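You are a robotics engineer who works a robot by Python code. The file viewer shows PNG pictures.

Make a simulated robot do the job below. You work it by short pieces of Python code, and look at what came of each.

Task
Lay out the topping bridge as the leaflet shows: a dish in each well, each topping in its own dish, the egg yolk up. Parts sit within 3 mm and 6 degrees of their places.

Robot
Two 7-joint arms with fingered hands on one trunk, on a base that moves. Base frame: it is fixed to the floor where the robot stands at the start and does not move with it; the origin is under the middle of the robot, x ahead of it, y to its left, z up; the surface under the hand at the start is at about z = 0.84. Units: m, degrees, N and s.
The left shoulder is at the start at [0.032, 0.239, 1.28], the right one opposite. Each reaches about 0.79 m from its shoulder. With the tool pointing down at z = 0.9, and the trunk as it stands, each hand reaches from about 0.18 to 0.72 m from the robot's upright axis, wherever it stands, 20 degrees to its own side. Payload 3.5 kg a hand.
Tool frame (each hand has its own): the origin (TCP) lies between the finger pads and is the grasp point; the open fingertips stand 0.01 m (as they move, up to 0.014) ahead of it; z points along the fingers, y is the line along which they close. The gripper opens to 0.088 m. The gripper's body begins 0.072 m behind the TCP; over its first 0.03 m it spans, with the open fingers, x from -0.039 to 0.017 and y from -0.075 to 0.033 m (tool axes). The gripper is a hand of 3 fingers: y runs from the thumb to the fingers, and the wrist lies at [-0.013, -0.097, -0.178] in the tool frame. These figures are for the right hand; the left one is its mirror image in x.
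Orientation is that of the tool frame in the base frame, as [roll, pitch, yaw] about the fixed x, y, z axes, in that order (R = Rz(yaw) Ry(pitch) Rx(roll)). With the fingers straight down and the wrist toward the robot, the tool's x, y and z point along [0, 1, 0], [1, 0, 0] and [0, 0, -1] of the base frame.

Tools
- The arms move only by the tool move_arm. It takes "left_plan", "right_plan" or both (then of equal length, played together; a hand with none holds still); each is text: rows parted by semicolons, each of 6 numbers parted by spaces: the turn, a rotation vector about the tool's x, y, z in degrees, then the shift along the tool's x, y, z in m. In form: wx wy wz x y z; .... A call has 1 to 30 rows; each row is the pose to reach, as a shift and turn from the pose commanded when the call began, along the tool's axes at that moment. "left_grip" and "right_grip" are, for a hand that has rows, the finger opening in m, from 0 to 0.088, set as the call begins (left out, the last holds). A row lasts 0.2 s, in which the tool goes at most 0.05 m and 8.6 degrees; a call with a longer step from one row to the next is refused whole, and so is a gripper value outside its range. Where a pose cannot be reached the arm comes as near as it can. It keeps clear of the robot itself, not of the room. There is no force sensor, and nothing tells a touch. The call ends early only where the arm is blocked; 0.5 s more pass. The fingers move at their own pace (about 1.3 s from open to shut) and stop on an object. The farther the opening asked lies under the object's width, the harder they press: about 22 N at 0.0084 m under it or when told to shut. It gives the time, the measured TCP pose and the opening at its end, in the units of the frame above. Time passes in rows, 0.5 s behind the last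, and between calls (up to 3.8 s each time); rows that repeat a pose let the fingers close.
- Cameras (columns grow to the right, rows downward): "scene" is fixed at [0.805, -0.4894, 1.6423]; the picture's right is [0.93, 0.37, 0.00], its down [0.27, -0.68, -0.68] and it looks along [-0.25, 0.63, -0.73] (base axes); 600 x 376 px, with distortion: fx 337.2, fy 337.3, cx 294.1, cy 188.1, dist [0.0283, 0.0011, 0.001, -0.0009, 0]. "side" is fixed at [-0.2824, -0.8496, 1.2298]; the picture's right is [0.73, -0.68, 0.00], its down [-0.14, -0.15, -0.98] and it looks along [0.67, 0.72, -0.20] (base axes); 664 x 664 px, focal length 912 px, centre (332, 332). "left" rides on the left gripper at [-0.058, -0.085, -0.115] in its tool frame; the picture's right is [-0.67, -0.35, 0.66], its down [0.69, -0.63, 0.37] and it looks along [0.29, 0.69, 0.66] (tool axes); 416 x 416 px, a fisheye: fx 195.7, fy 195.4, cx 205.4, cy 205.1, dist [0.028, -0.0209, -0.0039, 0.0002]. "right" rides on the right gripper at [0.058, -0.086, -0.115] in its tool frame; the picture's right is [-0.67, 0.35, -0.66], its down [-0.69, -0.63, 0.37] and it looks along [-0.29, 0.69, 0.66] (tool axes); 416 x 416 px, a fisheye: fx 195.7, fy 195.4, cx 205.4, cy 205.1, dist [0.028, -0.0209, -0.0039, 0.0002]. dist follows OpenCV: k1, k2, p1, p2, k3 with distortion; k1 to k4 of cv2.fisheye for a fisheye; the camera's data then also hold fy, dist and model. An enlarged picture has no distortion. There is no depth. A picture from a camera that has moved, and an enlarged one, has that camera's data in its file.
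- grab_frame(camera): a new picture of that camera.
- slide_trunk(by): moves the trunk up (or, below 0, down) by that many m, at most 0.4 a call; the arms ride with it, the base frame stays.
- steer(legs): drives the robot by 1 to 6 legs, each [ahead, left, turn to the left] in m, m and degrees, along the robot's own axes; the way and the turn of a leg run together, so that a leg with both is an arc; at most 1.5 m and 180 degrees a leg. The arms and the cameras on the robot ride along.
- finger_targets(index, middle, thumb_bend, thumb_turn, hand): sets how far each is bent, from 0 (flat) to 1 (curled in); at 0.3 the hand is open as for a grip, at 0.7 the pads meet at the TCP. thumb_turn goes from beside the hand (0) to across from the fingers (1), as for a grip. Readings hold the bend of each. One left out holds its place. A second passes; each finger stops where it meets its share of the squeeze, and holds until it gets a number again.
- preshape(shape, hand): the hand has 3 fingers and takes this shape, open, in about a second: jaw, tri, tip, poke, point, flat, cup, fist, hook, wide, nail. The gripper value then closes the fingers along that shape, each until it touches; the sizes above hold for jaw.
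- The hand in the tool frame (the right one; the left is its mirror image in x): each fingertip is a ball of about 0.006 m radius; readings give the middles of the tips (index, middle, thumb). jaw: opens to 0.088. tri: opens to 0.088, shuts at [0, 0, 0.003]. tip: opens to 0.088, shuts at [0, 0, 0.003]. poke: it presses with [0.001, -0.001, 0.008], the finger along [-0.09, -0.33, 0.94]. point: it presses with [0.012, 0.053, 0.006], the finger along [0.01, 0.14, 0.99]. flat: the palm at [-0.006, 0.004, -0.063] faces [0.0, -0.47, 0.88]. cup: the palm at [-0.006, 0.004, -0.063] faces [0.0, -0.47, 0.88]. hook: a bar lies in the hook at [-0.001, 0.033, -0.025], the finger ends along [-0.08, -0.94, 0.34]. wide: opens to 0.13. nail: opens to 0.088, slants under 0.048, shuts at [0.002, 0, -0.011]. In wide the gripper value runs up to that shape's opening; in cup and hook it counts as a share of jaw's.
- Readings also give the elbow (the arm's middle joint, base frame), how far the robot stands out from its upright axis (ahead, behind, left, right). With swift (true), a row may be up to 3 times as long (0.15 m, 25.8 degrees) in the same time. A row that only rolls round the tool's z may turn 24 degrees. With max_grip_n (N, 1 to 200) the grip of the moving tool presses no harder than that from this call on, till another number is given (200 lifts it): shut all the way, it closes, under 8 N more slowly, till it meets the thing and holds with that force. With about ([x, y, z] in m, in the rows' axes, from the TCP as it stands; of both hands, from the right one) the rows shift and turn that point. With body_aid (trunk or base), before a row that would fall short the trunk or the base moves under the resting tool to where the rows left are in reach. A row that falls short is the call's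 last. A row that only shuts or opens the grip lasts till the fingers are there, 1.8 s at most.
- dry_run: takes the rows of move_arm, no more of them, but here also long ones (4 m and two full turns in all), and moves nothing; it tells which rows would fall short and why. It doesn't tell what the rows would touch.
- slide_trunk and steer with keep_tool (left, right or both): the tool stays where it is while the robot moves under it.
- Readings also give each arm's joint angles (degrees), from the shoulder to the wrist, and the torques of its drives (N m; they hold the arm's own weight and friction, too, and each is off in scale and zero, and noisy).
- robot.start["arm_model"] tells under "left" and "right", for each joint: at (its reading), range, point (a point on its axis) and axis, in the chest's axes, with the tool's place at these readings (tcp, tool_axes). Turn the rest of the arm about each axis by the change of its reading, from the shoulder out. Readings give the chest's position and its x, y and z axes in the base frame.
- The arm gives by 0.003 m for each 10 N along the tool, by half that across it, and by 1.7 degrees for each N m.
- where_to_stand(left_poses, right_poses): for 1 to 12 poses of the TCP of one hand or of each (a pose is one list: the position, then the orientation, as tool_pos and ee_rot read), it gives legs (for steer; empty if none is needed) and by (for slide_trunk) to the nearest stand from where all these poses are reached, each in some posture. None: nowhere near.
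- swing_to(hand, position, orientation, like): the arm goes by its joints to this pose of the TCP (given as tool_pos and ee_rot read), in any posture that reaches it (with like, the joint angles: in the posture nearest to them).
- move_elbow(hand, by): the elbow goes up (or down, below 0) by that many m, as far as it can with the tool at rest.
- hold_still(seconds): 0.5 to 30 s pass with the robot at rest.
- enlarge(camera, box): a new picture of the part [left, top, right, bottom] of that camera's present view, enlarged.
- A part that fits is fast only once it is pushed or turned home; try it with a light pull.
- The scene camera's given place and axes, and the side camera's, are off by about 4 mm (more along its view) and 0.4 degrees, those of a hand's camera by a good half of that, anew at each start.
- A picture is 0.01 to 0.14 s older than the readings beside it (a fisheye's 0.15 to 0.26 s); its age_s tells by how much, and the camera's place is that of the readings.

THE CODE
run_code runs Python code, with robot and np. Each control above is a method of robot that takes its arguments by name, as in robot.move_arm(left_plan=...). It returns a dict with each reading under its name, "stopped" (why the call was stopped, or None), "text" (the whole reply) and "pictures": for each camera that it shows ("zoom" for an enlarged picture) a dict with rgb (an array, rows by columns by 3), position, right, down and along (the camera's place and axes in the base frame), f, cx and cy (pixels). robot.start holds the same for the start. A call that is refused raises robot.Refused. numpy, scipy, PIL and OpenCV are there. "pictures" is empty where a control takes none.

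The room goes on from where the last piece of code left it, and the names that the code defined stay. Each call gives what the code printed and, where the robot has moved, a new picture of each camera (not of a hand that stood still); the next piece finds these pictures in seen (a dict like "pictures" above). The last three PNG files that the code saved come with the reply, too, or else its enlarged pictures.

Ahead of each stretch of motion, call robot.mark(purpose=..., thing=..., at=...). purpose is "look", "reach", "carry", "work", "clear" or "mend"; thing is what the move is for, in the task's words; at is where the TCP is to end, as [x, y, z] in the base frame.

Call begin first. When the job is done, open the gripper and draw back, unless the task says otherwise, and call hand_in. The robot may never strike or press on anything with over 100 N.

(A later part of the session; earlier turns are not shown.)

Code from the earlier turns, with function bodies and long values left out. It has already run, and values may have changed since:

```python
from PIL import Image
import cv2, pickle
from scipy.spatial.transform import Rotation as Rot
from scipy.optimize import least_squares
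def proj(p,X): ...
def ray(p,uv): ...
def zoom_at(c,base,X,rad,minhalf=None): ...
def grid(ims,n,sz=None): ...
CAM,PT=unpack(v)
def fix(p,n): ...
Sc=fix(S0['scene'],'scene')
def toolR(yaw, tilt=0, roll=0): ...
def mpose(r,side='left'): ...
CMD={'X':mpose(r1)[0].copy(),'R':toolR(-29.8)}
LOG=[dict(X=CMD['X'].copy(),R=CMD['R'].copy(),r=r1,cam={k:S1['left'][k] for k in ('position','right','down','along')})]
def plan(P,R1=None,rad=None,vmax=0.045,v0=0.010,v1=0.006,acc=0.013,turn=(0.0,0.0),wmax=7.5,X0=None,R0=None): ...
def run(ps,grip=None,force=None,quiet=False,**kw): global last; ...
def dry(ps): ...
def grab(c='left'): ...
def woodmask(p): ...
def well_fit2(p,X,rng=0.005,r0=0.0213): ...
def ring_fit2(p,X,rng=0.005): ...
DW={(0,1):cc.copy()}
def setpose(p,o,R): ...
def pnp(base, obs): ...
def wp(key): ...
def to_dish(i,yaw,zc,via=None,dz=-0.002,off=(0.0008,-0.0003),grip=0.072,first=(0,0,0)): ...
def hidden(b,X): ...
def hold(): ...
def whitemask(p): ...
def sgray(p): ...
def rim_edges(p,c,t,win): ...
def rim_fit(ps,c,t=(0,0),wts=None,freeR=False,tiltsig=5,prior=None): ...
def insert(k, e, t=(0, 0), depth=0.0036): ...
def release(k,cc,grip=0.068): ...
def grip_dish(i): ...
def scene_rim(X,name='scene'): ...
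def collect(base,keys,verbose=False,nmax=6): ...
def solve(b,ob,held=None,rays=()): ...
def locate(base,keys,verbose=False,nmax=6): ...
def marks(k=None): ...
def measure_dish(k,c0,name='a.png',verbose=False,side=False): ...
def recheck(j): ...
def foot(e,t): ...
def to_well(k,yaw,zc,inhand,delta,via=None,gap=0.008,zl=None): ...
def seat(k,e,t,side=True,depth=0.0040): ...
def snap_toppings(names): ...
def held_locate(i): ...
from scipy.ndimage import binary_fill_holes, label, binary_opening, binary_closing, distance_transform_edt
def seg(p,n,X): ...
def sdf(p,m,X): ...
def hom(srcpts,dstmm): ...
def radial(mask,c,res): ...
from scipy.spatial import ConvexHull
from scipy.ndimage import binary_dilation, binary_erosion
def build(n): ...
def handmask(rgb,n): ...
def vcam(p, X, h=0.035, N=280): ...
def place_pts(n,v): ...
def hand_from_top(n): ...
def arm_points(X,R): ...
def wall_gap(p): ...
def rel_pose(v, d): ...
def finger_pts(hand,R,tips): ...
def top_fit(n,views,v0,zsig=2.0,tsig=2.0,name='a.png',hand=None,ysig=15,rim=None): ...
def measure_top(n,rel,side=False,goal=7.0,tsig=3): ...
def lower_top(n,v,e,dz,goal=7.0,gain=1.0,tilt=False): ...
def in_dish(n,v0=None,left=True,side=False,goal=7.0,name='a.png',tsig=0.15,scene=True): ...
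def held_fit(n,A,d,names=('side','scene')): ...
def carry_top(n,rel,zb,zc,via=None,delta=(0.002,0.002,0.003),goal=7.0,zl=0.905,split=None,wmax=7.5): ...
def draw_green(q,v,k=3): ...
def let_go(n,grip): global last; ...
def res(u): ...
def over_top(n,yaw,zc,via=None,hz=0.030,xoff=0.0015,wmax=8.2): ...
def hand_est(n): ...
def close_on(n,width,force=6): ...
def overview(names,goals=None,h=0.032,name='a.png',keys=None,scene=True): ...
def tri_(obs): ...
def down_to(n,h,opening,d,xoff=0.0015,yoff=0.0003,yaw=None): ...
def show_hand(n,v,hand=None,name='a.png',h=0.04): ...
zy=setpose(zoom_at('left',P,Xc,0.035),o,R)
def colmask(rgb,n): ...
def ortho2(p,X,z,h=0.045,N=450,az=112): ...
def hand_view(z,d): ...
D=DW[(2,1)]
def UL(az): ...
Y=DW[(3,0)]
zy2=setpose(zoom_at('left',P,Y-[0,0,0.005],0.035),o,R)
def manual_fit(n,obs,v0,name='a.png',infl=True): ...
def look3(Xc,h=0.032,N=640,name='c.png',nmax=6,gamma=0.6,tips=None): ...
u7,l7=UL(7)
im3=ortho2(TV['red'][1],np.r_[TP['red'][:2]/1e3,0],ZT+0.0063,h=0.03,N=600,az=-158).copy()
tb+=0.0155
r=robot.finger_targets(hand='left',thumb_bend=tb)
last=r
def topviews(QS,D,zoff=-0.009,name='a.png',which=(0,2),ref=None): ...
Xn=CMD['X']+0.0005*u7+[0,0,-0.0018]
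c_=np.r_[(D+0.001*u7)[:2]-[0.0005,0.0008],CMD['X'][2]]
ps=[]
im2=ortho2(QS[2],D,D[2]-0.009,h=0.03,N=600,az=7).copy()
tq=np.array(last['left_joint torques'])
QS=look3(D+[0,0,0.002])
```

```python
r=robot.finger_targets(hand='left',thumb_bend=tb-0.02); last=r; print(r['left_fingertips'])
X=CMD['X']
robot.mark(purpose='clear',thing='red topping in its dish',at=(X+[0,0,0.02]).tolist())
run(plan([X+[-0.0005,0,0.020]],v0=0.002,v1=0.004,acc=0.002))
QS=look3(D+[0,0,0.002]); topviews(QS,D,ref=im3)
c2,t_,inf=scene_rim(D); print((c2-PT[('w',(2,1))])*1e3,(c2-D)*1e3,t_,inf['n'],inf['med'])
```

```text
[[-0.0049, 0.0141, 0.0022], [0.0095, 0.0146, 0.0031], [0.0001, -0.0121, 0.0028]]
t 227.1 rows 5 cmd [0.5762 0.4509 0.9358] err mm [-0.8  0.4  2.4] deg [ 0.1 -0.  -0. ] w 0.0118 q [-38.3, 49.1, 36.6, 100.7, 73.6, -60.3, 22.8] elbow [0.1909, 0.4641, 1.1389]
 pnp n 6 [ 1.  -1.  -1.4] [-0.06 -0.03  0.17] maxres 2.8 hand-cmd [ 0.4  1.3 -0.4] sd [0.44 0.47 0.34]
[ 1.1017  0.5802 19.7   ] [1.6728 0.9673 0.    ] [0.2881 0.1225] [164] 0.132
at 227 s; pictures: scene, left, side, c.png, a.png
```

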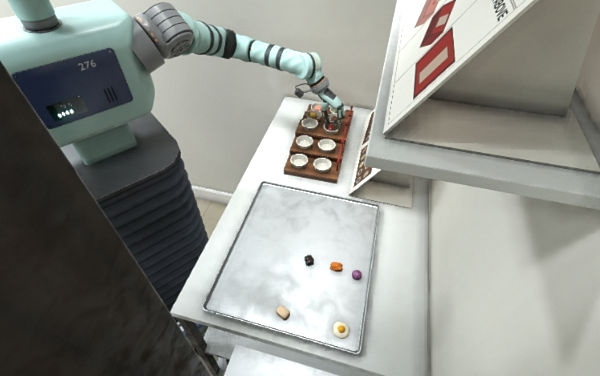

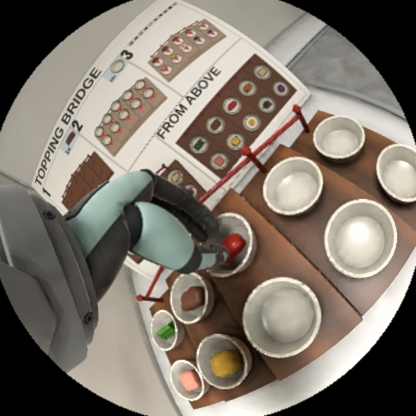

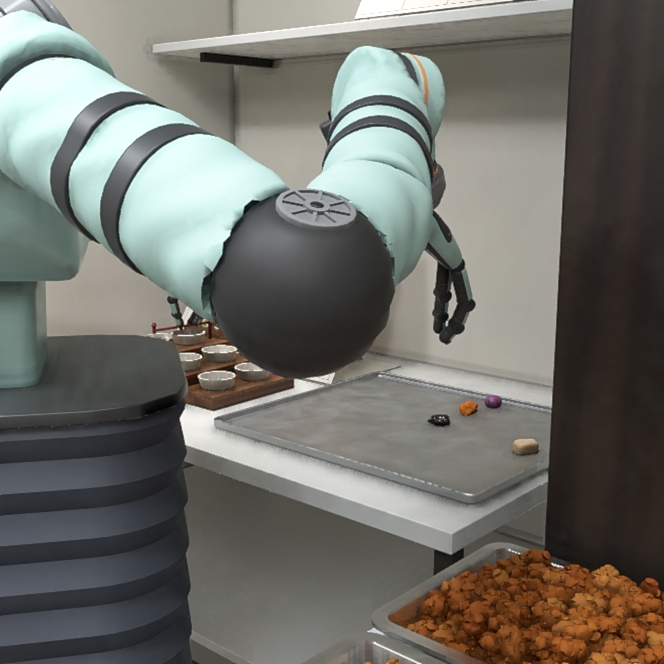

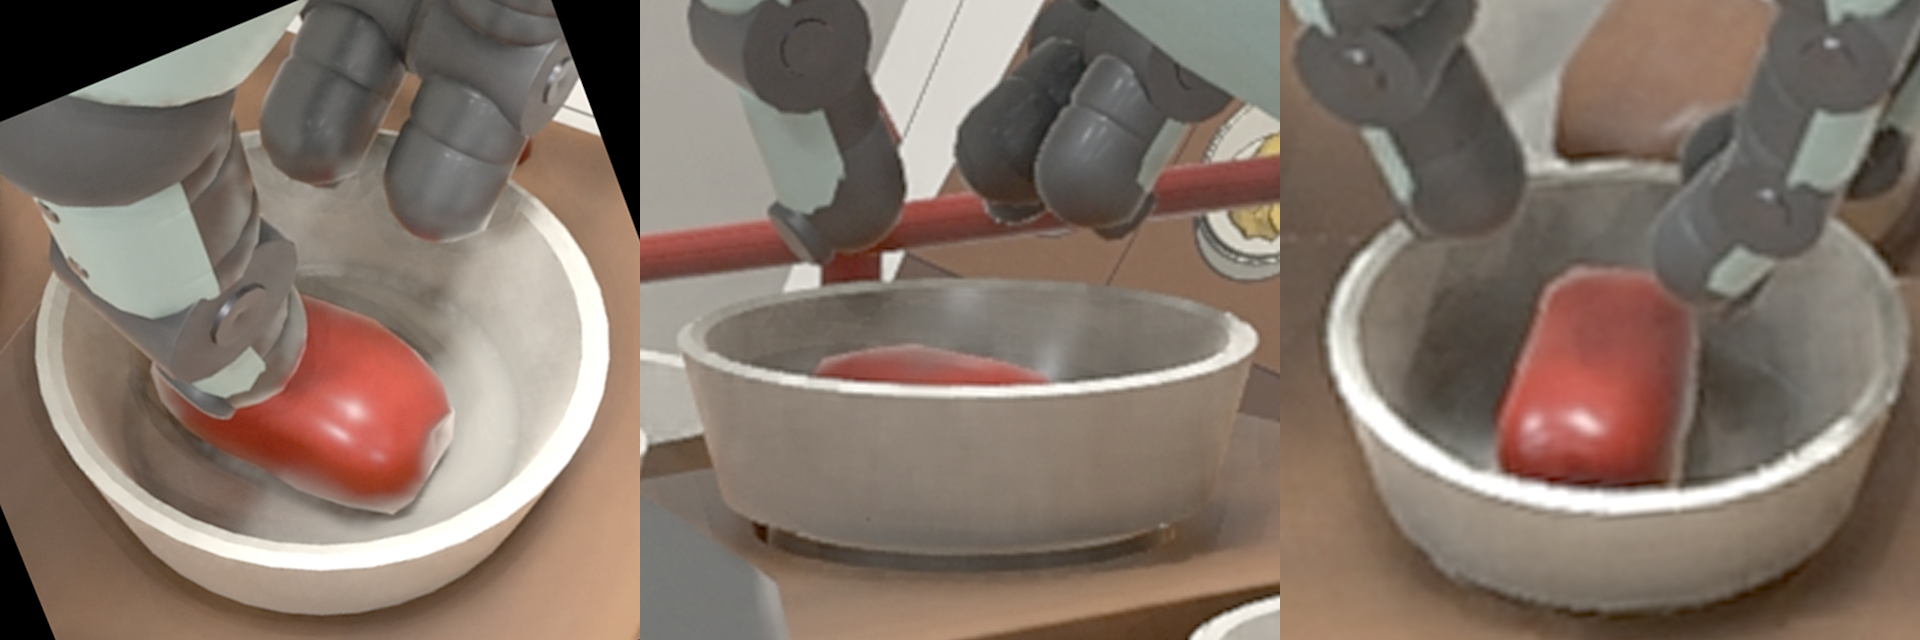

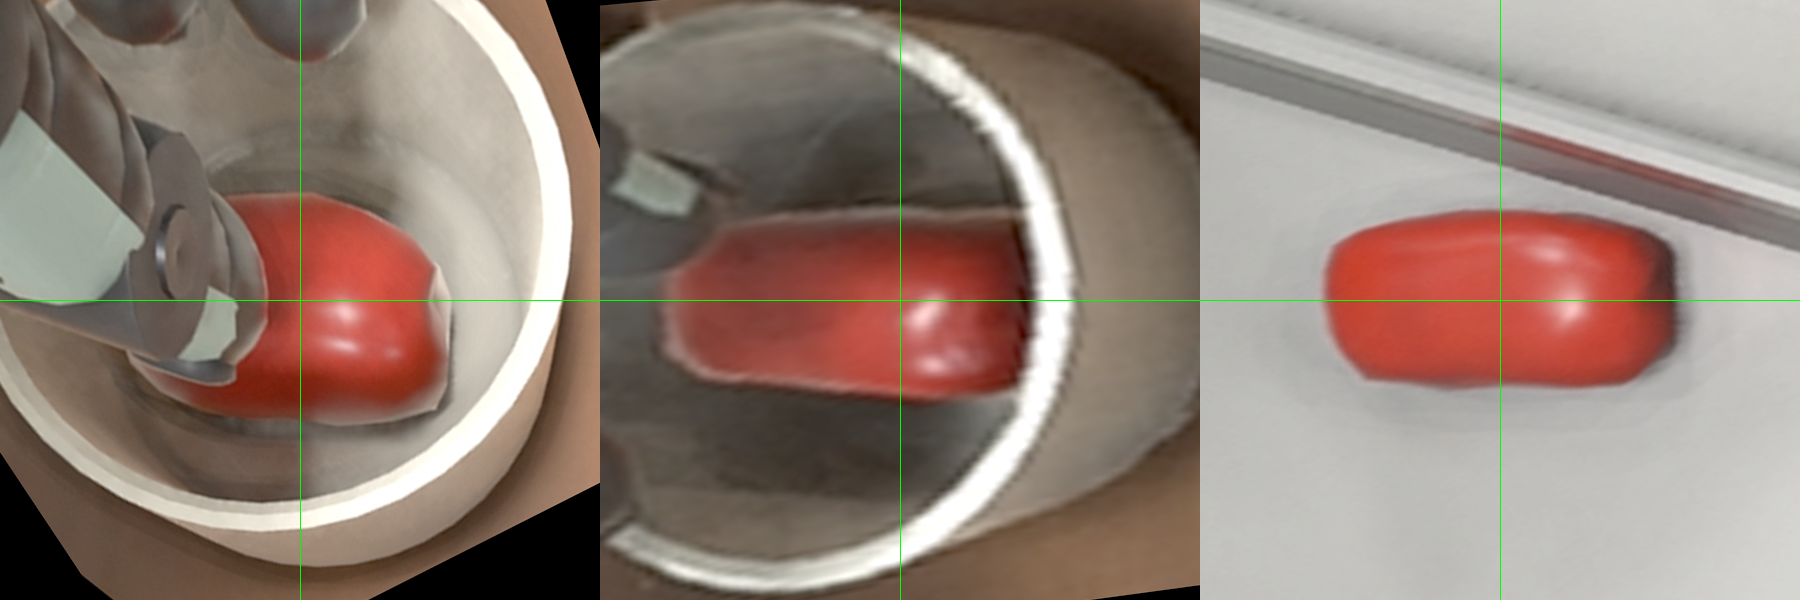

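```python
obs=[(QS[0],[(305,295),(350,309),(390,330),(425,363),(442,385),(454,412),(450,440),(432,470),(405,505),(390,513),(335,502),(300,484),(230,457),(180,420),(157,385)]),
     (QS[2],[(x-1280,y) for x,y in [(1545,285),(1572,267),(1640,268),(1699,330),(1697,385),(1688,450),(1520,360),(1498,430)]]),
     (QS[1],[(x-640,y) for x,y in [(823,360),(860,350),(920,347),(990,360),(1045,378)]])]
vr4=manual_fit('red',obs,np.r_[D*1e3+[0,0,-15.3],7,0,0],name='a.png'); print('vs dish',(vr4[:2]-c2[:2]*1e3).round(1),'vs well',(vr4[:2]-PT[('w',(2,1))][:2]*1e3).round(1))
DW[(2,1)]=c2
P=grab(); o,R=locate(P,[('p',j) for j in DW],nmax=7)
zy4=setpose(zoom_at('left',P,Y-[0,0,0.005],0.035),o,R); zy3=fix(zoom_at('scene',Sc,Y,0.035),'scene')
QY=[vcam(p,Y-[0,0,0.004],0.032,640) for p in (zy,zy2,zy4,zy3)]
Image.fromarray(grid([np.clip(255*(q['rgb']/255.)**0.7,0,255).astype(np.uint8) for q in QY],2)).save('b.png')
for q in QY: o_=q['position']-Y; print(np.degrees(np.arctan2(o_[1],o_[0])).round(),np.degrees(np.arctan2(o_[2],np.hypot(*o_[:2]))).round(),np.linalg.norm(o_).round(3))
print(scene_rim(Y)[0]-Y, Y-PT[('w',(3,0))])
```

```text
offset [ -1.2   1.4 -15.3] yaw 5.6 infl -0.4 rms 0.81
vs dish [-2.9  0.5] vs well [-1.8  1. ]
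 pnp n 7 [ 0.9 -1.1 -1.1] [-0.03  0.02  0.16] maxres 2.6 hand-cmd [ 0.4  1.2 -0.1] sd [0.41 0.4  0.27]
128.0 50.0 0.162
-77.0 42.0 0.22
-92.0 50.0 0.199
-73.0 35.0 1.288
[-0.0003  0.0018  0.    ] [ 0.0004 -0.0009  0.0197]
at 227 s; pictures: a.png, b.png
```

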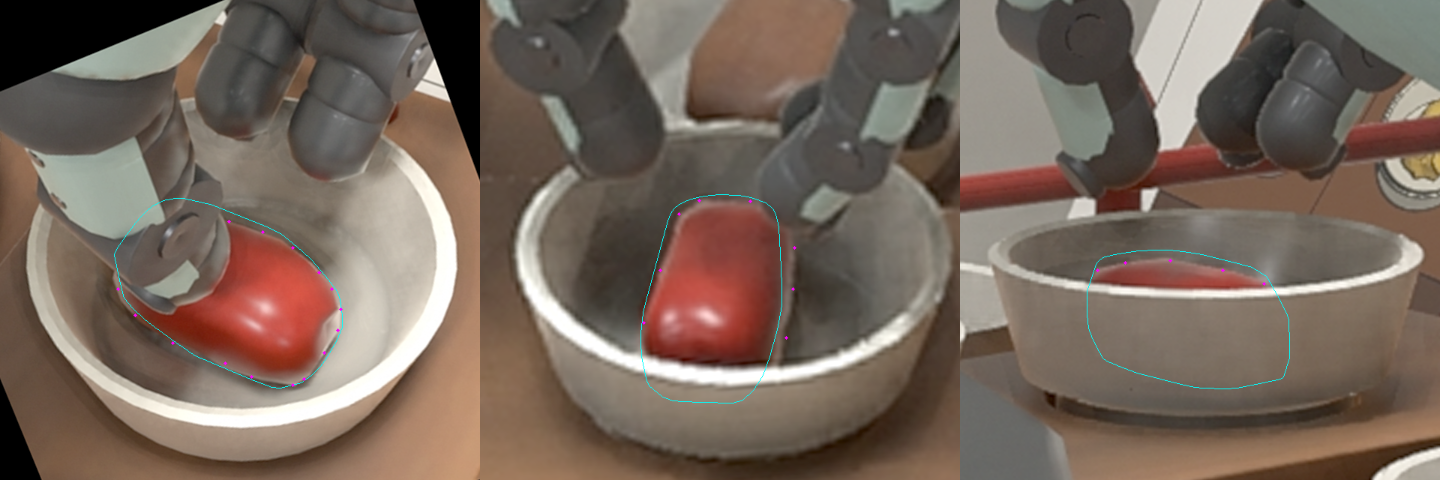

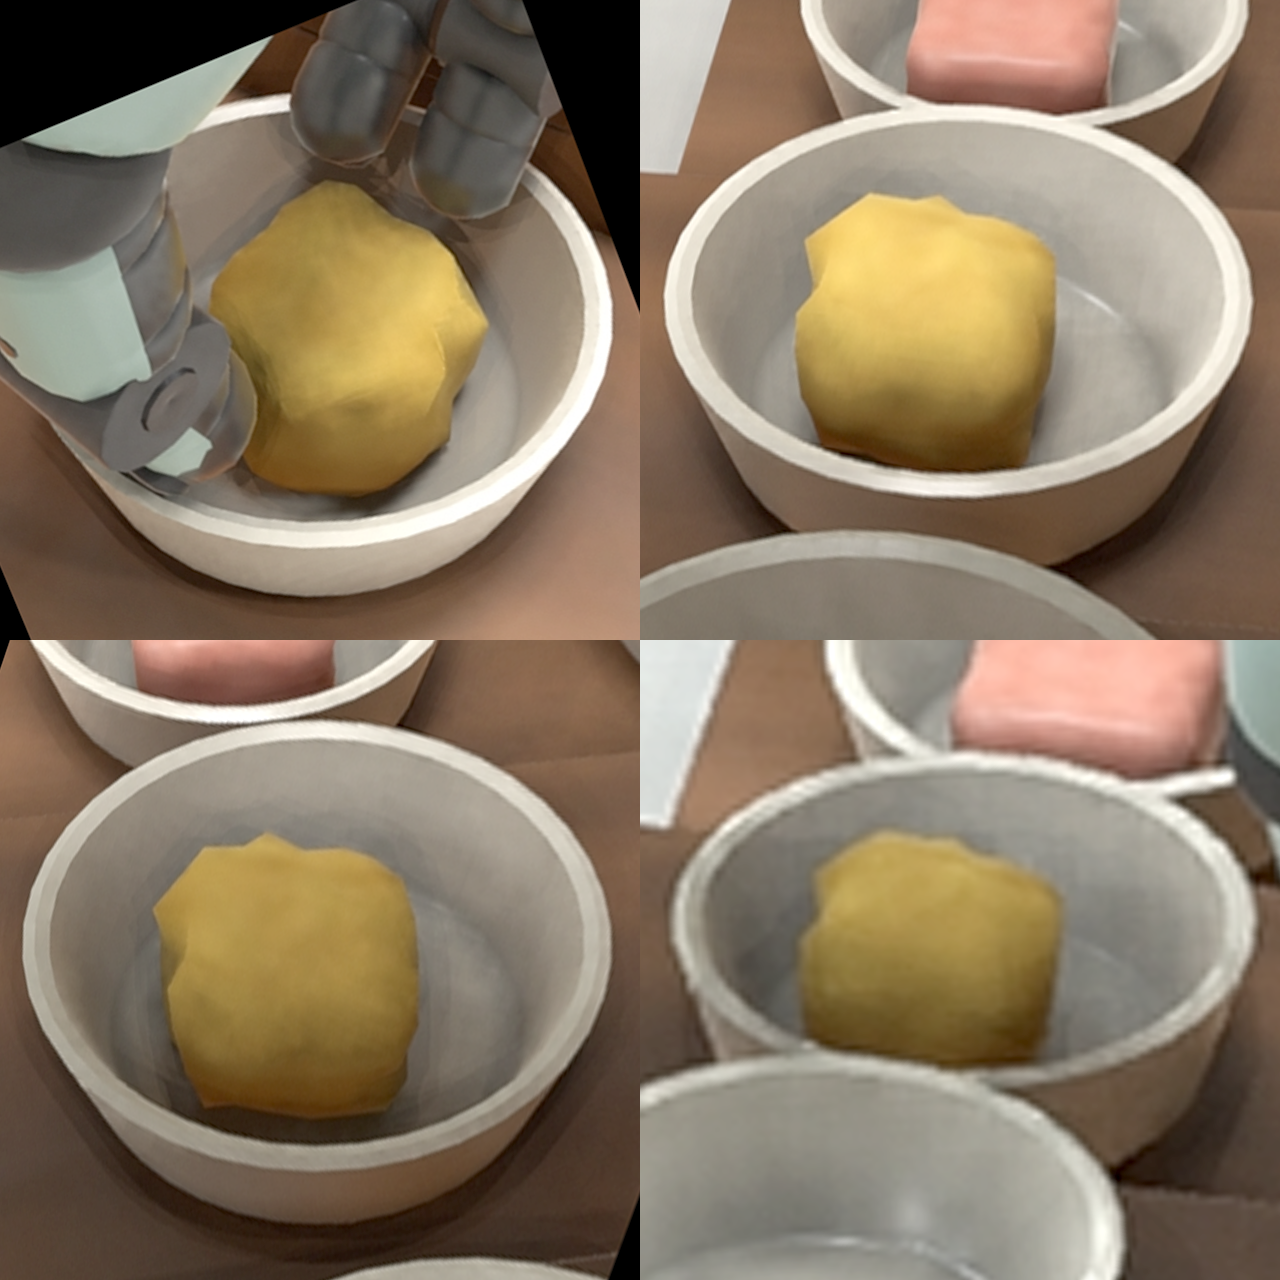

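```python
Q=QY; Yl=lambda p:(np.array([(p-Y)@u7,(p-Y)@l7,(p-Y)[2]])*1e3).round(1)
VV={}
for nm,ob in {'V1':[(1,(166,245)),(2,(153,269)),(3,(175,238))],'V2':[(1,(230,193)),(2,(203,207)),(3,(240,190))],'V3':[(1,(300,197)),(2,(268,192))],'A':[(0,(488,325)),(1,(157,335)),(2,(168,347))],'horn':[(0,(335,183)),(1,(385,300)),(2,(385,330))]}.items():
    p,e_=tri_(ob); VV[nm]=p; print(nm,Yl(p),e_)
g1=np.arange(-20,16,0.4); g2=np.arange(-19,19,0.4); g3=np.arange(-6,9,0.4); UU,LL,ZZ=np.meshgrid(g1,g2,g3,indexing='ij')
Pw=Y+(UU[...,None]*u7+LL[...,None]*l7+ZZ[...,None]*np.array([0,0,1.]))/1e3; keep=np.ones(UU.shape,bool)
for i,q in enumerate(QY):
    m=binary_opening(colmask(q['rgb'],'yellow'),iterations=3); Lb,k_=label(m); m=Lb==Lb[330,300]
    yy,xx=np.nonzero(m); hm=np.zeros(m.shape,np.uint8); cv2.fillConvexPoly(hm,cv2.convexHull(np.c_[xx,yy].astype(np.int32)),1); hm=binary_dilation(hm,iterations=2)
    if i==0: hm[310:,:260]=1
    else: hm[420:]=1
    uv=proj(q,Pw.reshape(-1,3)).round().astype(int).clip(0,639); keep&=hm[uv[:,1],uv[:,0]].reshape(keep.shape)>0
vy=np.r_[Y*1e3+(-3.0*u7-1.2*l7)+[0,0,-15.3],6,0,0]; hq=ConvexHull(place_pts('yellow',vy)).equations
keep&=((Pw.reshape(-1,3)@hq[:,:3].T+hq[:,3]).max(1)<0.0008).reshape(keep.shape)
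HP=np.c_[UU[keep],LL[keep],ZZ[keep]]; print(HP.min(0),HP.max(0))
for zt in (3,4.5,6):
    for lt in (-9,-7,-5,-3,-1):
        dd=6.2**2-(HP[:,1]-lt)**2-(HP[:,2]-zt)**2; ok=dd>0; uc=HP[ok,0]-np.sqrt(dd[ok]); j=uc.argmin(); pc=HP[ok][j]; nrm=(pc-[uc[j],lt,zt])/6.2
        print(zt,lt,'ball u',uc[j].round(1),'contact',pc.round(1),'push dir',nrm.round(2))
```

```text
V1 [-16.    5.5   0.1] [0.3, 0.1, 0.2]
V2 [-10.2  10.3   3.3] [0.1, 0.1, 0.2]
V3 [-3.4 13.8  0.4] [0.1, 0.1]
A [-15.5  -5.3  -0.9] [0.3, 1.2, 1.3]
horn [ 5.2 -9.   5.7] [1.5, 2.2, 0.9]
[-16.  -16.2  -6. ] [ 9.6 14.2  6. ]
3 -9 ball u -19.3 contact [-14.4  -6.2   0.4] push dir [ 0.79  0.45 -0.42]
3 -7 ball u -20.0 contact [-14.   -5.8   2. ] push dir [ 0.97  0.19 -0.16]
3 -5 ball u -20.4 contact [-14.4  -4.6   1.6] push dir [ 0.97  0.06 -0.23]
3 -3 ball u -20.5 contact [-14.4  -3.    2. ] push dir [ 0.99 -0.   -0.16]
3 -1 ball u -20.6 contact [-14.8   0.2   1.2] push dir [ 0.94  0.19 -0.29]
4.5 -9 ball u -18.8 contact [-14.   -5.4   2.8] push dir [ 0.77  0.58 -0.27]
4.5 -7 ball u -19.8 contact [-14.   -5.    3.6] push dir [ 0.94  0.32 -0.15]
4.5 -5 ball u -20.1 contact [-14.   -5.    3.6] push dir [ 0.99 -0.   -0.15]
4.5 -3 ball u -20.2 contact [-14.   -2.6   4.4] push dir [ 1.    0.06 -0.02]
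4.5 -1 ball u -20.4 contact [-14.4  -0.2   3.2] push dir [ 0.97  0.13 -0.21]
6 -9 ball u -18.1 contact [-14.   -5.    3.6] push dir [ 0.66  0.65 -0.39]
6 -7 ball u -19.4 contact [-14.   -5.    3.6] push dir [ 0.86  0.32 -0.39]
6 -5 ball u -19.8 contact [-14.   -3.4   4.4] push dir [ 0.93  0.26 -0.26]
6 -3 ball u -20.0 contact [-14.   -2.6   4.4] push dir [ 0.96  0.06 -0.26]
6 -1 ball u -20.1 contact [-14.   -1.    4.8] push dir [ 0.98 -0.   -0.19]
at 227 s; pictures: none, as the robot has not moved
```

```python
Rg=toolR(10,17); th_l=np.array([0.0,-0.0185,0.003])
Tg=Y+(-20.5*u7-3.3*l7+[0,0,12.0])/1e3
Hy=Tg-Rg@th_l-np.array([0.001,0.0025,0.0008]); X=CMD['X']; print(Hy)
ps=plan([np.r_[X[:2]*0.7+Hy[:2]*0.3,0.948],np.r_[Hy[:2],0.945],Hy],Rg,rad=[0.02,(0.03,0.015)],turn=(0.01,0.015),v0=0.008,v1=0.002); print(len(ps),dry(ps))
robot.mark(purpose='mend',thing='yellow topping, 3 mm off the middle of its dish',at=Hy.tolist())
run(ps+ps[-1:],grip=0.024); print(last['left_fingertips'])
QS=look3(Y+[0,0,0.003],h=0.036,tips=[CMD['X']+[0.001,0.0025,0.0008]+CMD['R']@np.array(t) for t in last['left_fingertips']])
```

```text
[0.4891 0.5171 0.9163]
7 every row is in reach
t 229.2 rows 8 cmd [0.4891 0.5171 0.9163] err mm [-1.4  1.7  2.7] deg [ 0.21 -0.06 -0.  ] w 0.0241 q [-48.3, 26.0, 45.1, 104.3, 68.7, -35.4, 0.4] elbow [0.0758, 0.4116, 1.1047]
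[[-0.0042, 0.0177, 0.0027], [0.0101, 0.0179, 0.0039], [0.0003, -0.0184, 0.0034]]
 pnp n 6 [ 0.9 -1.2 -1.3] [ 0.29 -0.03  0.2 ] maxres 4.6 hand-cmd [-0.5 -0.3  1.9] sd [0.47 0.58 0.48]
at 229 s; pictures: scene, left, side, c.png
```

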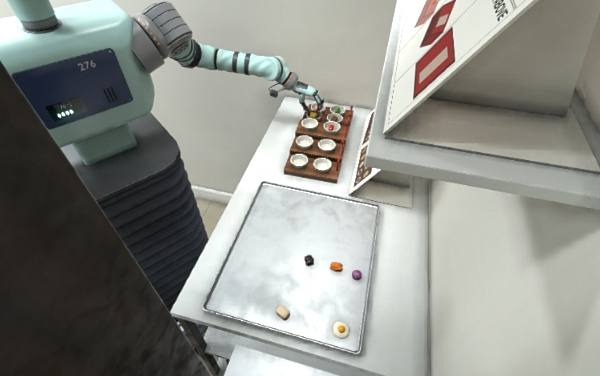

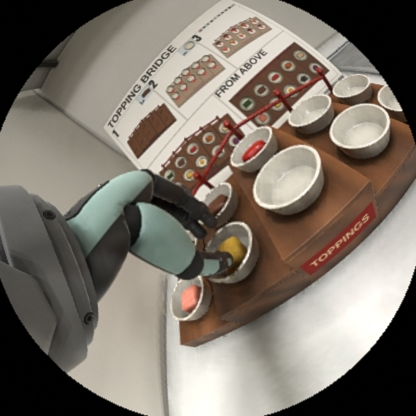

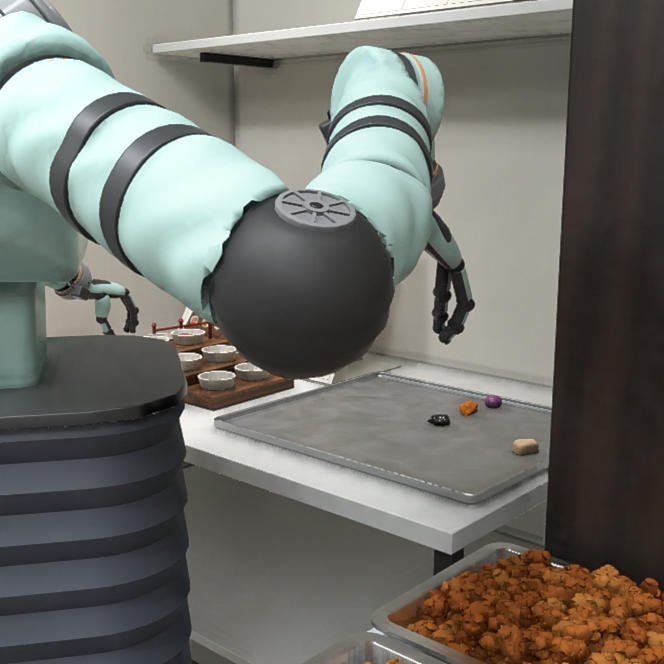

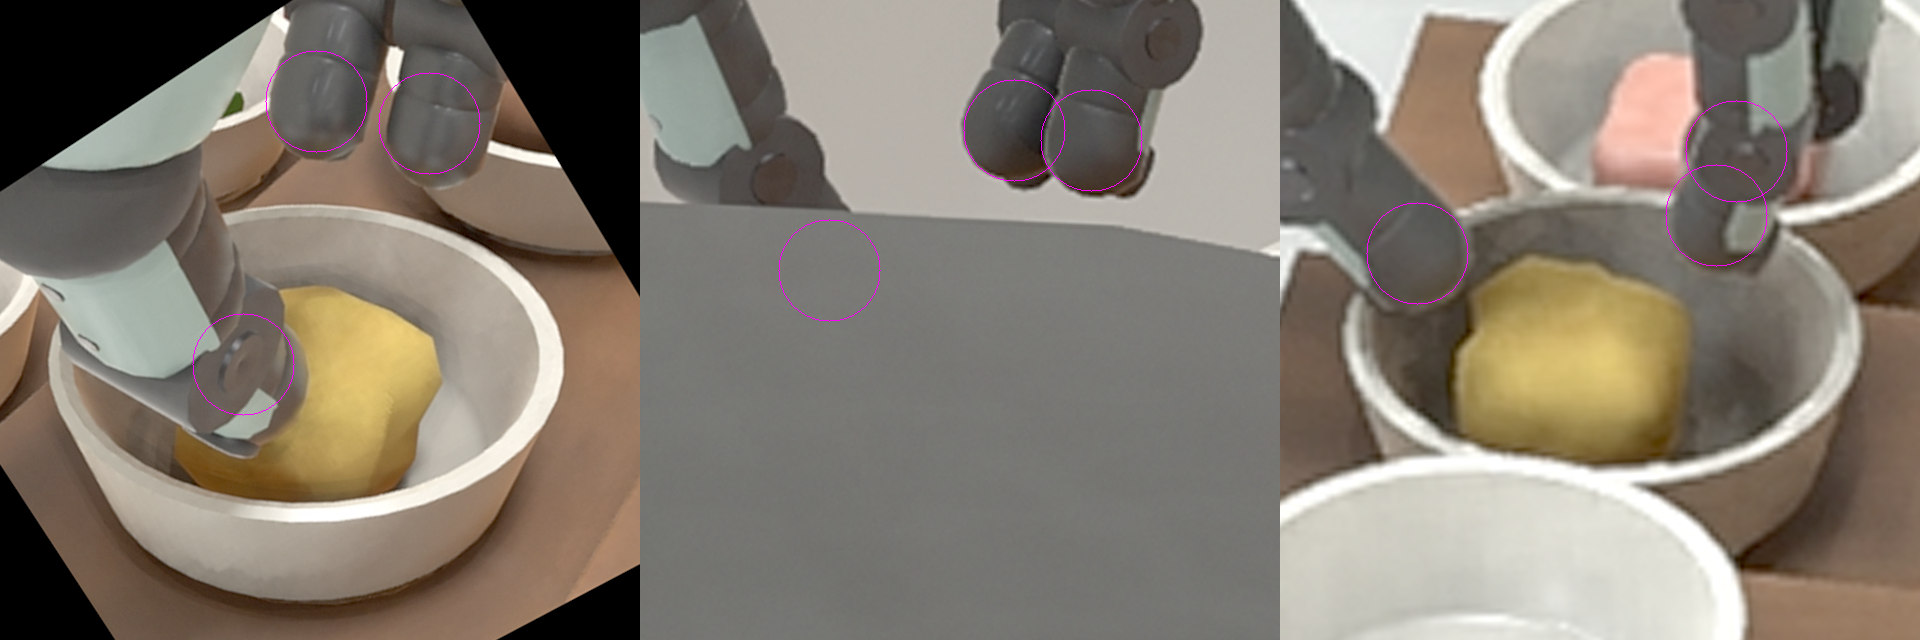

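```python
X=CMD['X']; f=lambda a,b,c:(X+((a+20.5)*u7+(b+3.3)*l7+[0,0,c-12.0])/1e3,CMD['R'])
ps=[f(-20.5,-3.3,9.5),f(-20.2,-3.3,6.3),f(-19.7,-3.2,4.3),f(-19.3,-3.1,4.0),f(-18.0,-2.8,4.0),f(-16.4,-2.3,4.0),f(-16.4,-2.3,4.0)]
robot.mark(purpose='mend',thing='yellow topping, to the middle of its dish',at=ps[-1][0].tolist())
tq=np.array(last['left_joint torques']); run(ps); print((np.array(last['left_joint torques'])-tq).round(1),last['left_fingertips'])
Q0=QS
QS=look3(Y+[0,0,0.003],h=0.036)
Image.fromarray(np.hstack([np.clip(255*(q['rgb']/255.)**0.6,0,255).astype(np.uint8) for q in (QS[0],QS[2],Q0[2])])).save('c.png')
```

```text
t 230.7 rows 7 cmd [0.493  0.5186 0.9083] err mm [-0.6  0.8  1.6] deg [ 0.1   0.02 -0.1 ] w 0.0241 q [-47.4, 26.5, 44.3, 102.4, 69.0, -34.4, -0.9] elbow [0.0779, 0.4107, 1.1051]
[ 0.4 -0.2  0.3  0.1 -0.2  0.  -0. ] [[-0.0042, 0.0177, 0.0027], [0.0101, 0.0179, 0.0039], [0.0003, -0.0184, 0.0034]]
 pnp n 6 [-1.2 -0.1 -0.8] [ 0.15 -0.03  0.14] maxres 4.0 hand-cmd [-2.4  1.   2.6] sd [0.4  0.49 0.44]
at 231 s; pictures: scene, left, side, c.png
```

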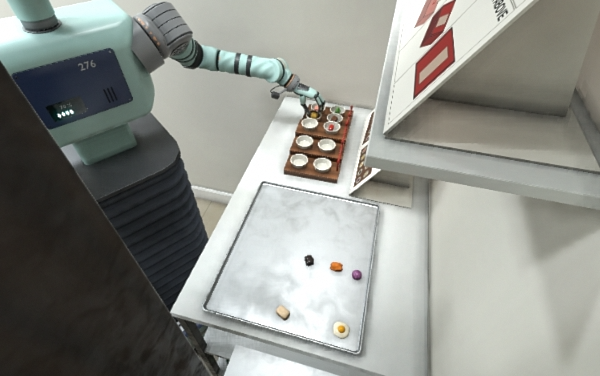

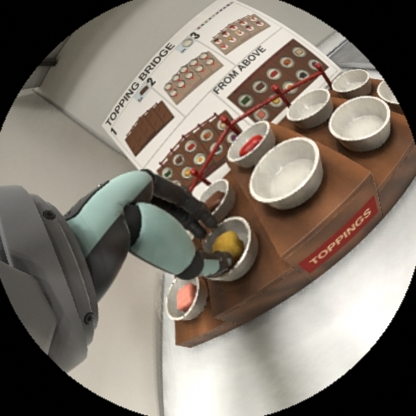

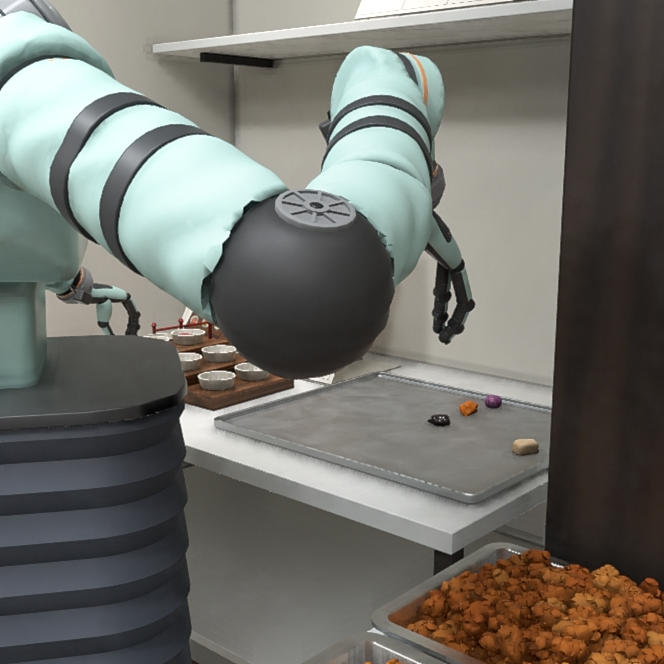

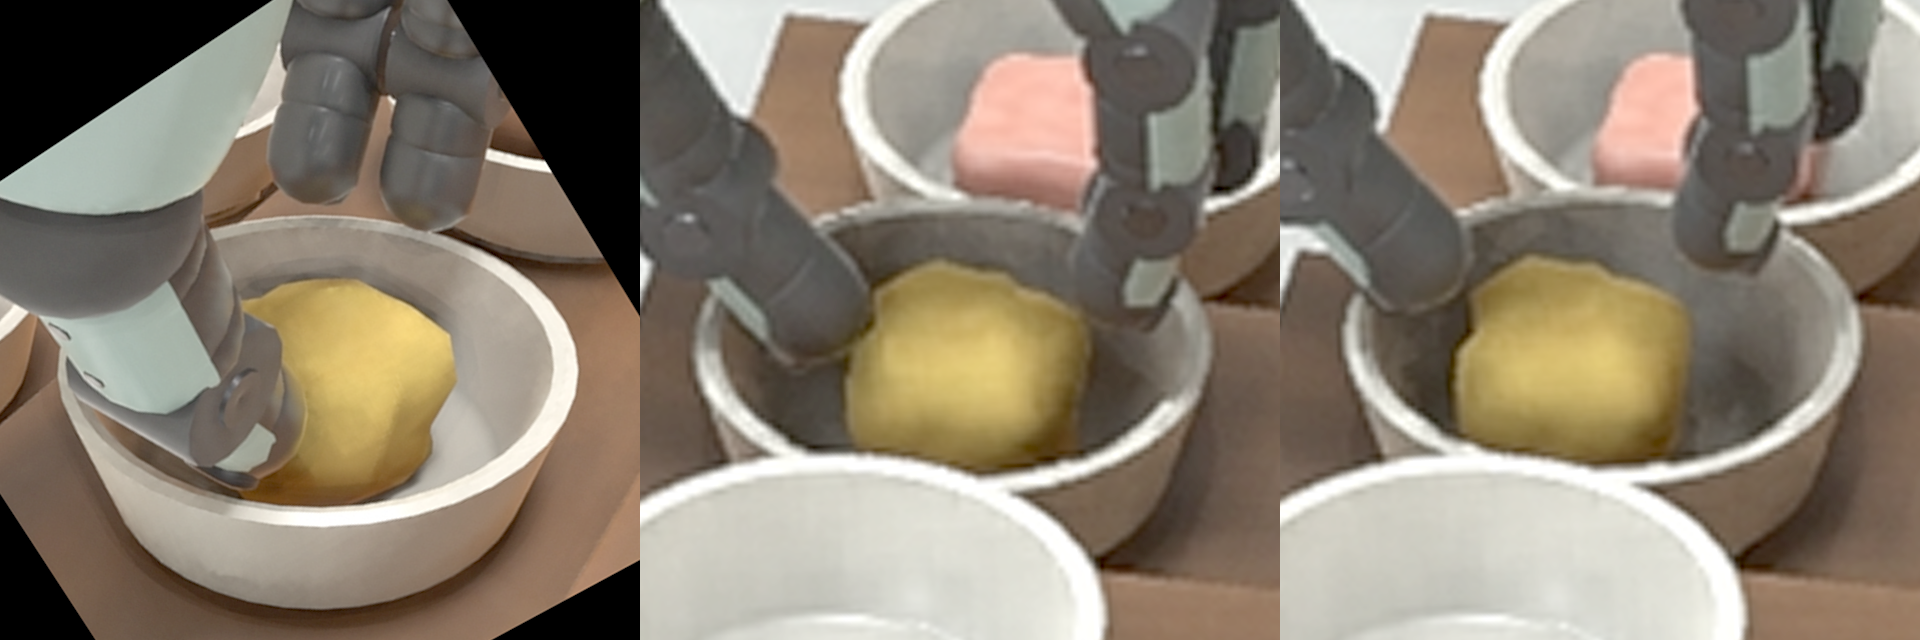

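```python
c3,t_,inf=scene_rim(Y); W=PT[('w',(3,0))]; print('dish vs well',((c3-W)*1e3).round(1),'vs Y',Yl(c3),t_,inf['n'],inf['med'])
P=grab(); o,R=locate(P,[('p',j) for j in DW if j!=(3,0)],nmax=7); z5=setpose(zoom_at('left',P,Y,0.04),o,R)
c5,t5,inf5=rim_fit([z5,fix(zoom_at('scene',Sc,Y,0.045),'scene')],c3); print('two-view rim',Yl(c5),t5,inf5['n'],inf5['med'],'well',Yl(W))
q5=vcam(z5,Y+[0,0,0.003],0.036,640)
def outline(q,n,seed,occl=None,step=25):
    m=binary_opening(colmask(q['rgb'],n),iterations=2); Lb,k_=label(m); m=Lb==Lb[seed[1],seed[0]]
    cn=max(cv2.findContours(m.astype(np.uint8),cv2.RETR_EXTERNAL,cv2.CHAIN_APPROX_NONE)[0],key=len); h=cv2.convexHull(cn)[:,0]
    return [tuple(p) for p in h if occl is None or not occl(p)]
o0=[(Q0[0],outline(Q0[0],'yellow',(360,380),lambda p:p[0]<300 or p[1]>485)),(Q0[2],outline(Q0[2],'yellow',(300,360),lambda p:p[1]>440))]
o1=[(q5,outline(q5,'yellow',(360,380),lambda p:p[0]<300 or p[1]>485)),(QS[2],outline(QS[2],'yellow',(330,360),lambda p:p[1]>440 or (p[0]<240 and p[1]<350)))]
va=manual_fit('yellow',o0,vy,name='a.png'); vb=manual_fit('yellow',o1,vy,name='b.png'); print('moved',Yl(vb[:3]/1e3)-Yl(va[:3]/1e3),vb[3]-va[3],'before',Yl(va[:3]/1e3),'after',Yl(vb[:3]/1e3))
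```

```text
dish vs well [-0.4 -1.2 19.7] vs Y [-0.8 -0.2  0. ] [0.2768 0.3751] [118] 0.127
 pnp n 7 [-1.4 -0.4 -0.8] [0.2  0.02 0.18] maxres 2.9 hand-cmd [-2.6  0.8  2.6] sd [0.37 0.46 0.45]
two-view rim [-0.9 -0.1 -0.5] [-0.0033 -0.1541] [174, 107] 0.087 well [ -0.3   0.9 -19.7]
offset [ -2.4  -0.6 -15.3] yaw 2.6 infl -0.94 rms 0.59
offset [  1.6  -0.8 -15.3] yaw -12.8 infl -1.36 rms 0.9
moved [ 4.  -0.7  0. ] -15.377264981703188 before [ -2.5  -0.3 -15.3] after [  1.5  -1.  -15.3]
at 231 s; pictures: a.png, b.png
```

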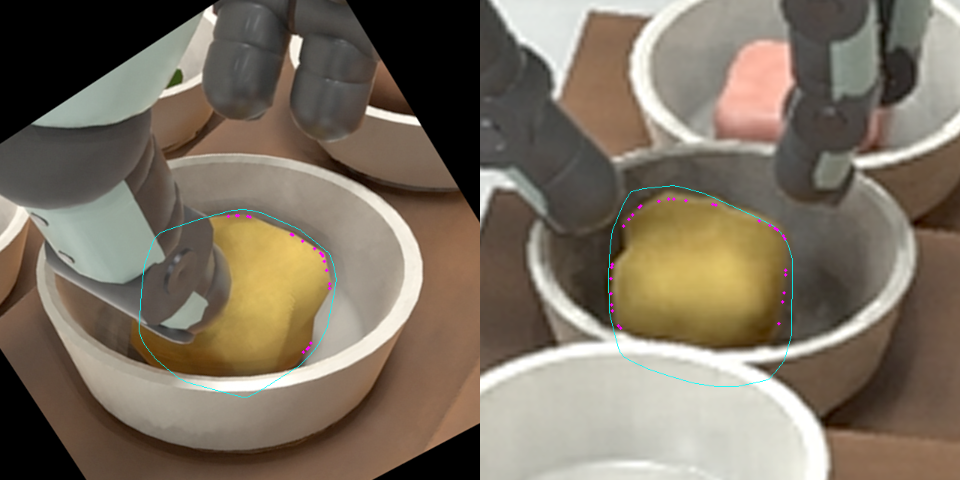

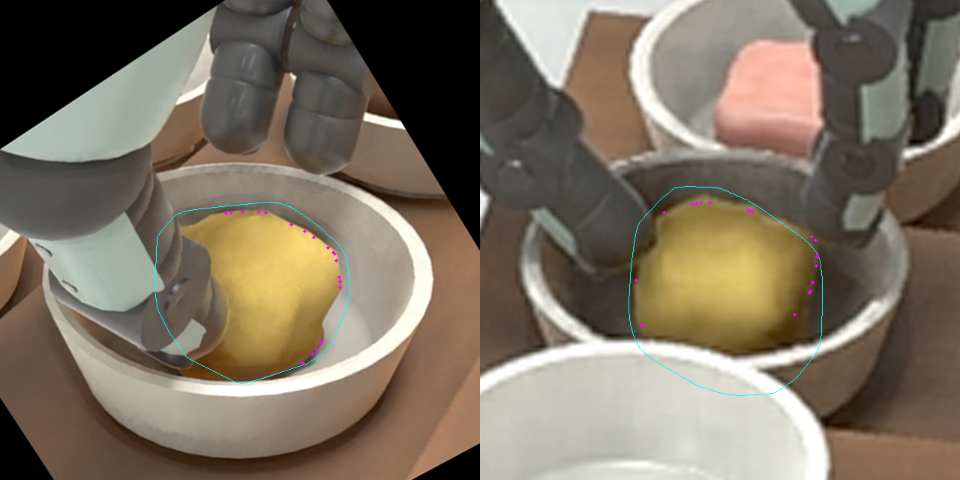

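```python
Xc=Y+[0,0,0.0]
QA=[vcam(zz_,Xc,0.022,640) for zz_ in (z5,fix(zoom_at('scene',Sc,Y,0.03),'scene'))]
def revcam(q,Xc,h): 
    return vcam(q,Xc,h,640)
QB=[revcam(Q0[0],Xc,0.022),revcam(Q0[2],Xc,0.022)]
Image.fromarray(grid([np.clip(255*(q['rgb']/255.)**0.8,0,255).astype(np.uint8) for q in QB+QA],2)).save('a.png')
```

```text
at 231 s; pictures: a.png
```

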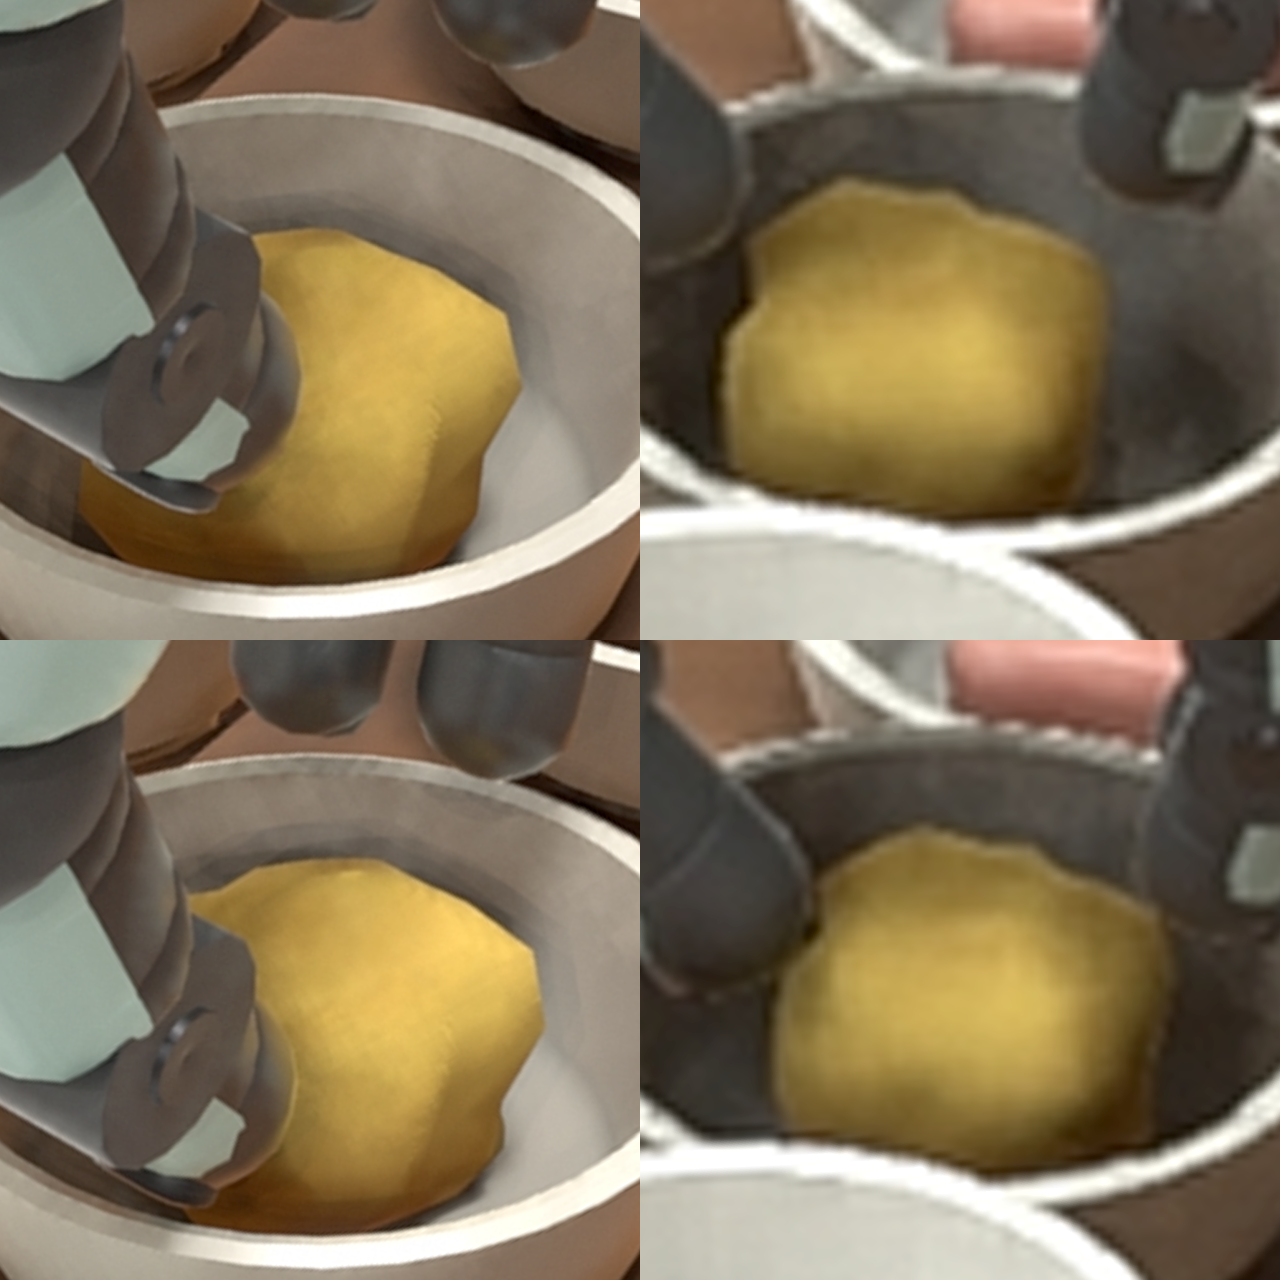

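```python
def onplane(q,uv,z):
    dd=ray(q,np.array([uv],float))[0]; return q['position']+dd*(z-q['position'][2])/dd[2]
FT=[(0,(505,315),(532,310),4.5),(0,(521,387),(544,385),0.5),(0,(343,230),(380,221),4.5),(1,(210,180),(282,188),3.3),(1,(310,195),(388,205),0.4),(1,(110,245),(180,243),0.1),(1,(85,385),(135,385),-2),(1,(465,275),(525,290),2)]
Pb=np.array([Yl(onplane(QB[i],a_,Y[2]+h/1e3))[:2] for i,a_,b_,h in FT]); Pa=np.array([Yl(onplane(QA[i],b_,Y[2]+h/1e3))[:2] for i,a_,b_,h in FT])
print(np.c_[Pb,Pa-Pb].round(1))
c0=np.array([-3.2,1.0])
s=least_squares(lambda x:(((Pb-c0)@np.array([[np.cos(x[2]),np.sin(x[2])],[-np.sin(x[2]),np.cos(x[2])]])+c0+x[:2])-Pa).ravel(),[0,0,0]); print(s.x[:2].round(1),np.degrees(s.x[2]).round(1),s.fun.round(1))
```

```text
[[  1.5 -13.2   1.   -1.5]
 [ -0.2 -15.5   0.6  -1.3]
 [  4.6   0.8   2.3  -1.7]
 [ -9.6  10.6   5.   -0.1]
 [ -3.2  14.1   5.5  -0.2]
 [-15.9   6.2   4.8   1.1]
 [-15.   -7.7   3.4   0.6]
 [  9.4   4.3   4.3  -1.1]]
[ 3.5 -0.6] -7.7 [ 0.5  0.4  0.6  0.5  1.1  0.1 -0.1  0.3 -0.2 -0.5 -0.5 -0.  -1.   0.5 -0.5 -1.2]
at 231 s; pictures: none, as the robot has not moved
```

```python
L_=[l for l in LOG if abs(l['r']['time_s']-73.0)<0.05][0]; Xs,Rs=L_['X'].copy(),L_['R'].copy(); print(Xs,L_['r']['left_fingertips'],np.degrees(Rot.from_matrix(Rs@toolR(45).T).as_rotvec()))
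X=CMD['X']; Rg=toolR(41); G=Xs+[-0.0005,0.0,0.0015]
robot.mark(purpose='mend',thing='dish of the yellow topping, to turn it 7 degrees',at=G.tolist())
Xm=np.r_[(X[:2]+G[:2])/2-[0.001,0],0.926]
ps=plan([Xm],toolR(18,8),v0=0.005,v1=0.006,turn=(0.005,0)); print(len(ps)); run(ps)
ps=[(np.r_[G[:2],0.926],toolR(25.5,5)),(np.r_[G[:2],0.925],toolR(33,2)),(np.r_[G[:2],0.922],toolR(39,0)),(np.r_[G[:2],0.916],Rg),(np.r_[G[:2],0.911],Rg),(np.r_[G[:2],0.909],Rg)]
print(dry(ps)); run(ps,grip=0.069); print(last['left_fingertips'])
QS=look3(Y+[0,0,0.003],h=0.055,tips=[CMD['X']+[0.001,0.0025,0.0008]+CMD['R']@np.array(t) for t in last['left_fingertips']])
```

```text
[0.4914 0.52   0.8934] [[-0.0048, 0.0398, 0.0039], [0.0093, 0.039, 0.0027], [0.0002, -0.0408, 0.0039]] [-0. -0. -0.]
3
t 232.3 rows 3 cmd [0.491  0.5193 0.926 ] err mm [-1.4 -0.2  1. ] deg [-0.1  -0.03 -0.2 ] w 0.024 q [-45.6, 28.7, 47.8, 107.6, 60.7, -54.2, 24.3] elbow [0.0952, 0.4179, 1.1027]
every row is in reach
t 234.4 rows 6 cmd [0.4909 0.52   0.909 ] err mm [-0.1  1.8  2.4] deg [-0.15 -0.13 -0.3 ] w 0.0695 q [-36.6, 27.8, 47.5, 108.3, 48.9, -78.6, 57.8] elbow [0.1282, 0.4045, 1.0729]
[[-0.0046, 0.0404, 0.003], [0.0096, 0.0399, 0.0033], [-0.0007, -0.0404, 0.0026]]
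 pnp n 5 [ 2.2 -0.2 -0.1] [ 0.   -0.04 -0.03] maxres 2.7 hand-cmd [2.1 1.5 3.1] sd [0.37 0.39 0.3 ]
at 234 s; pictures: scene, left, side, c.png
```

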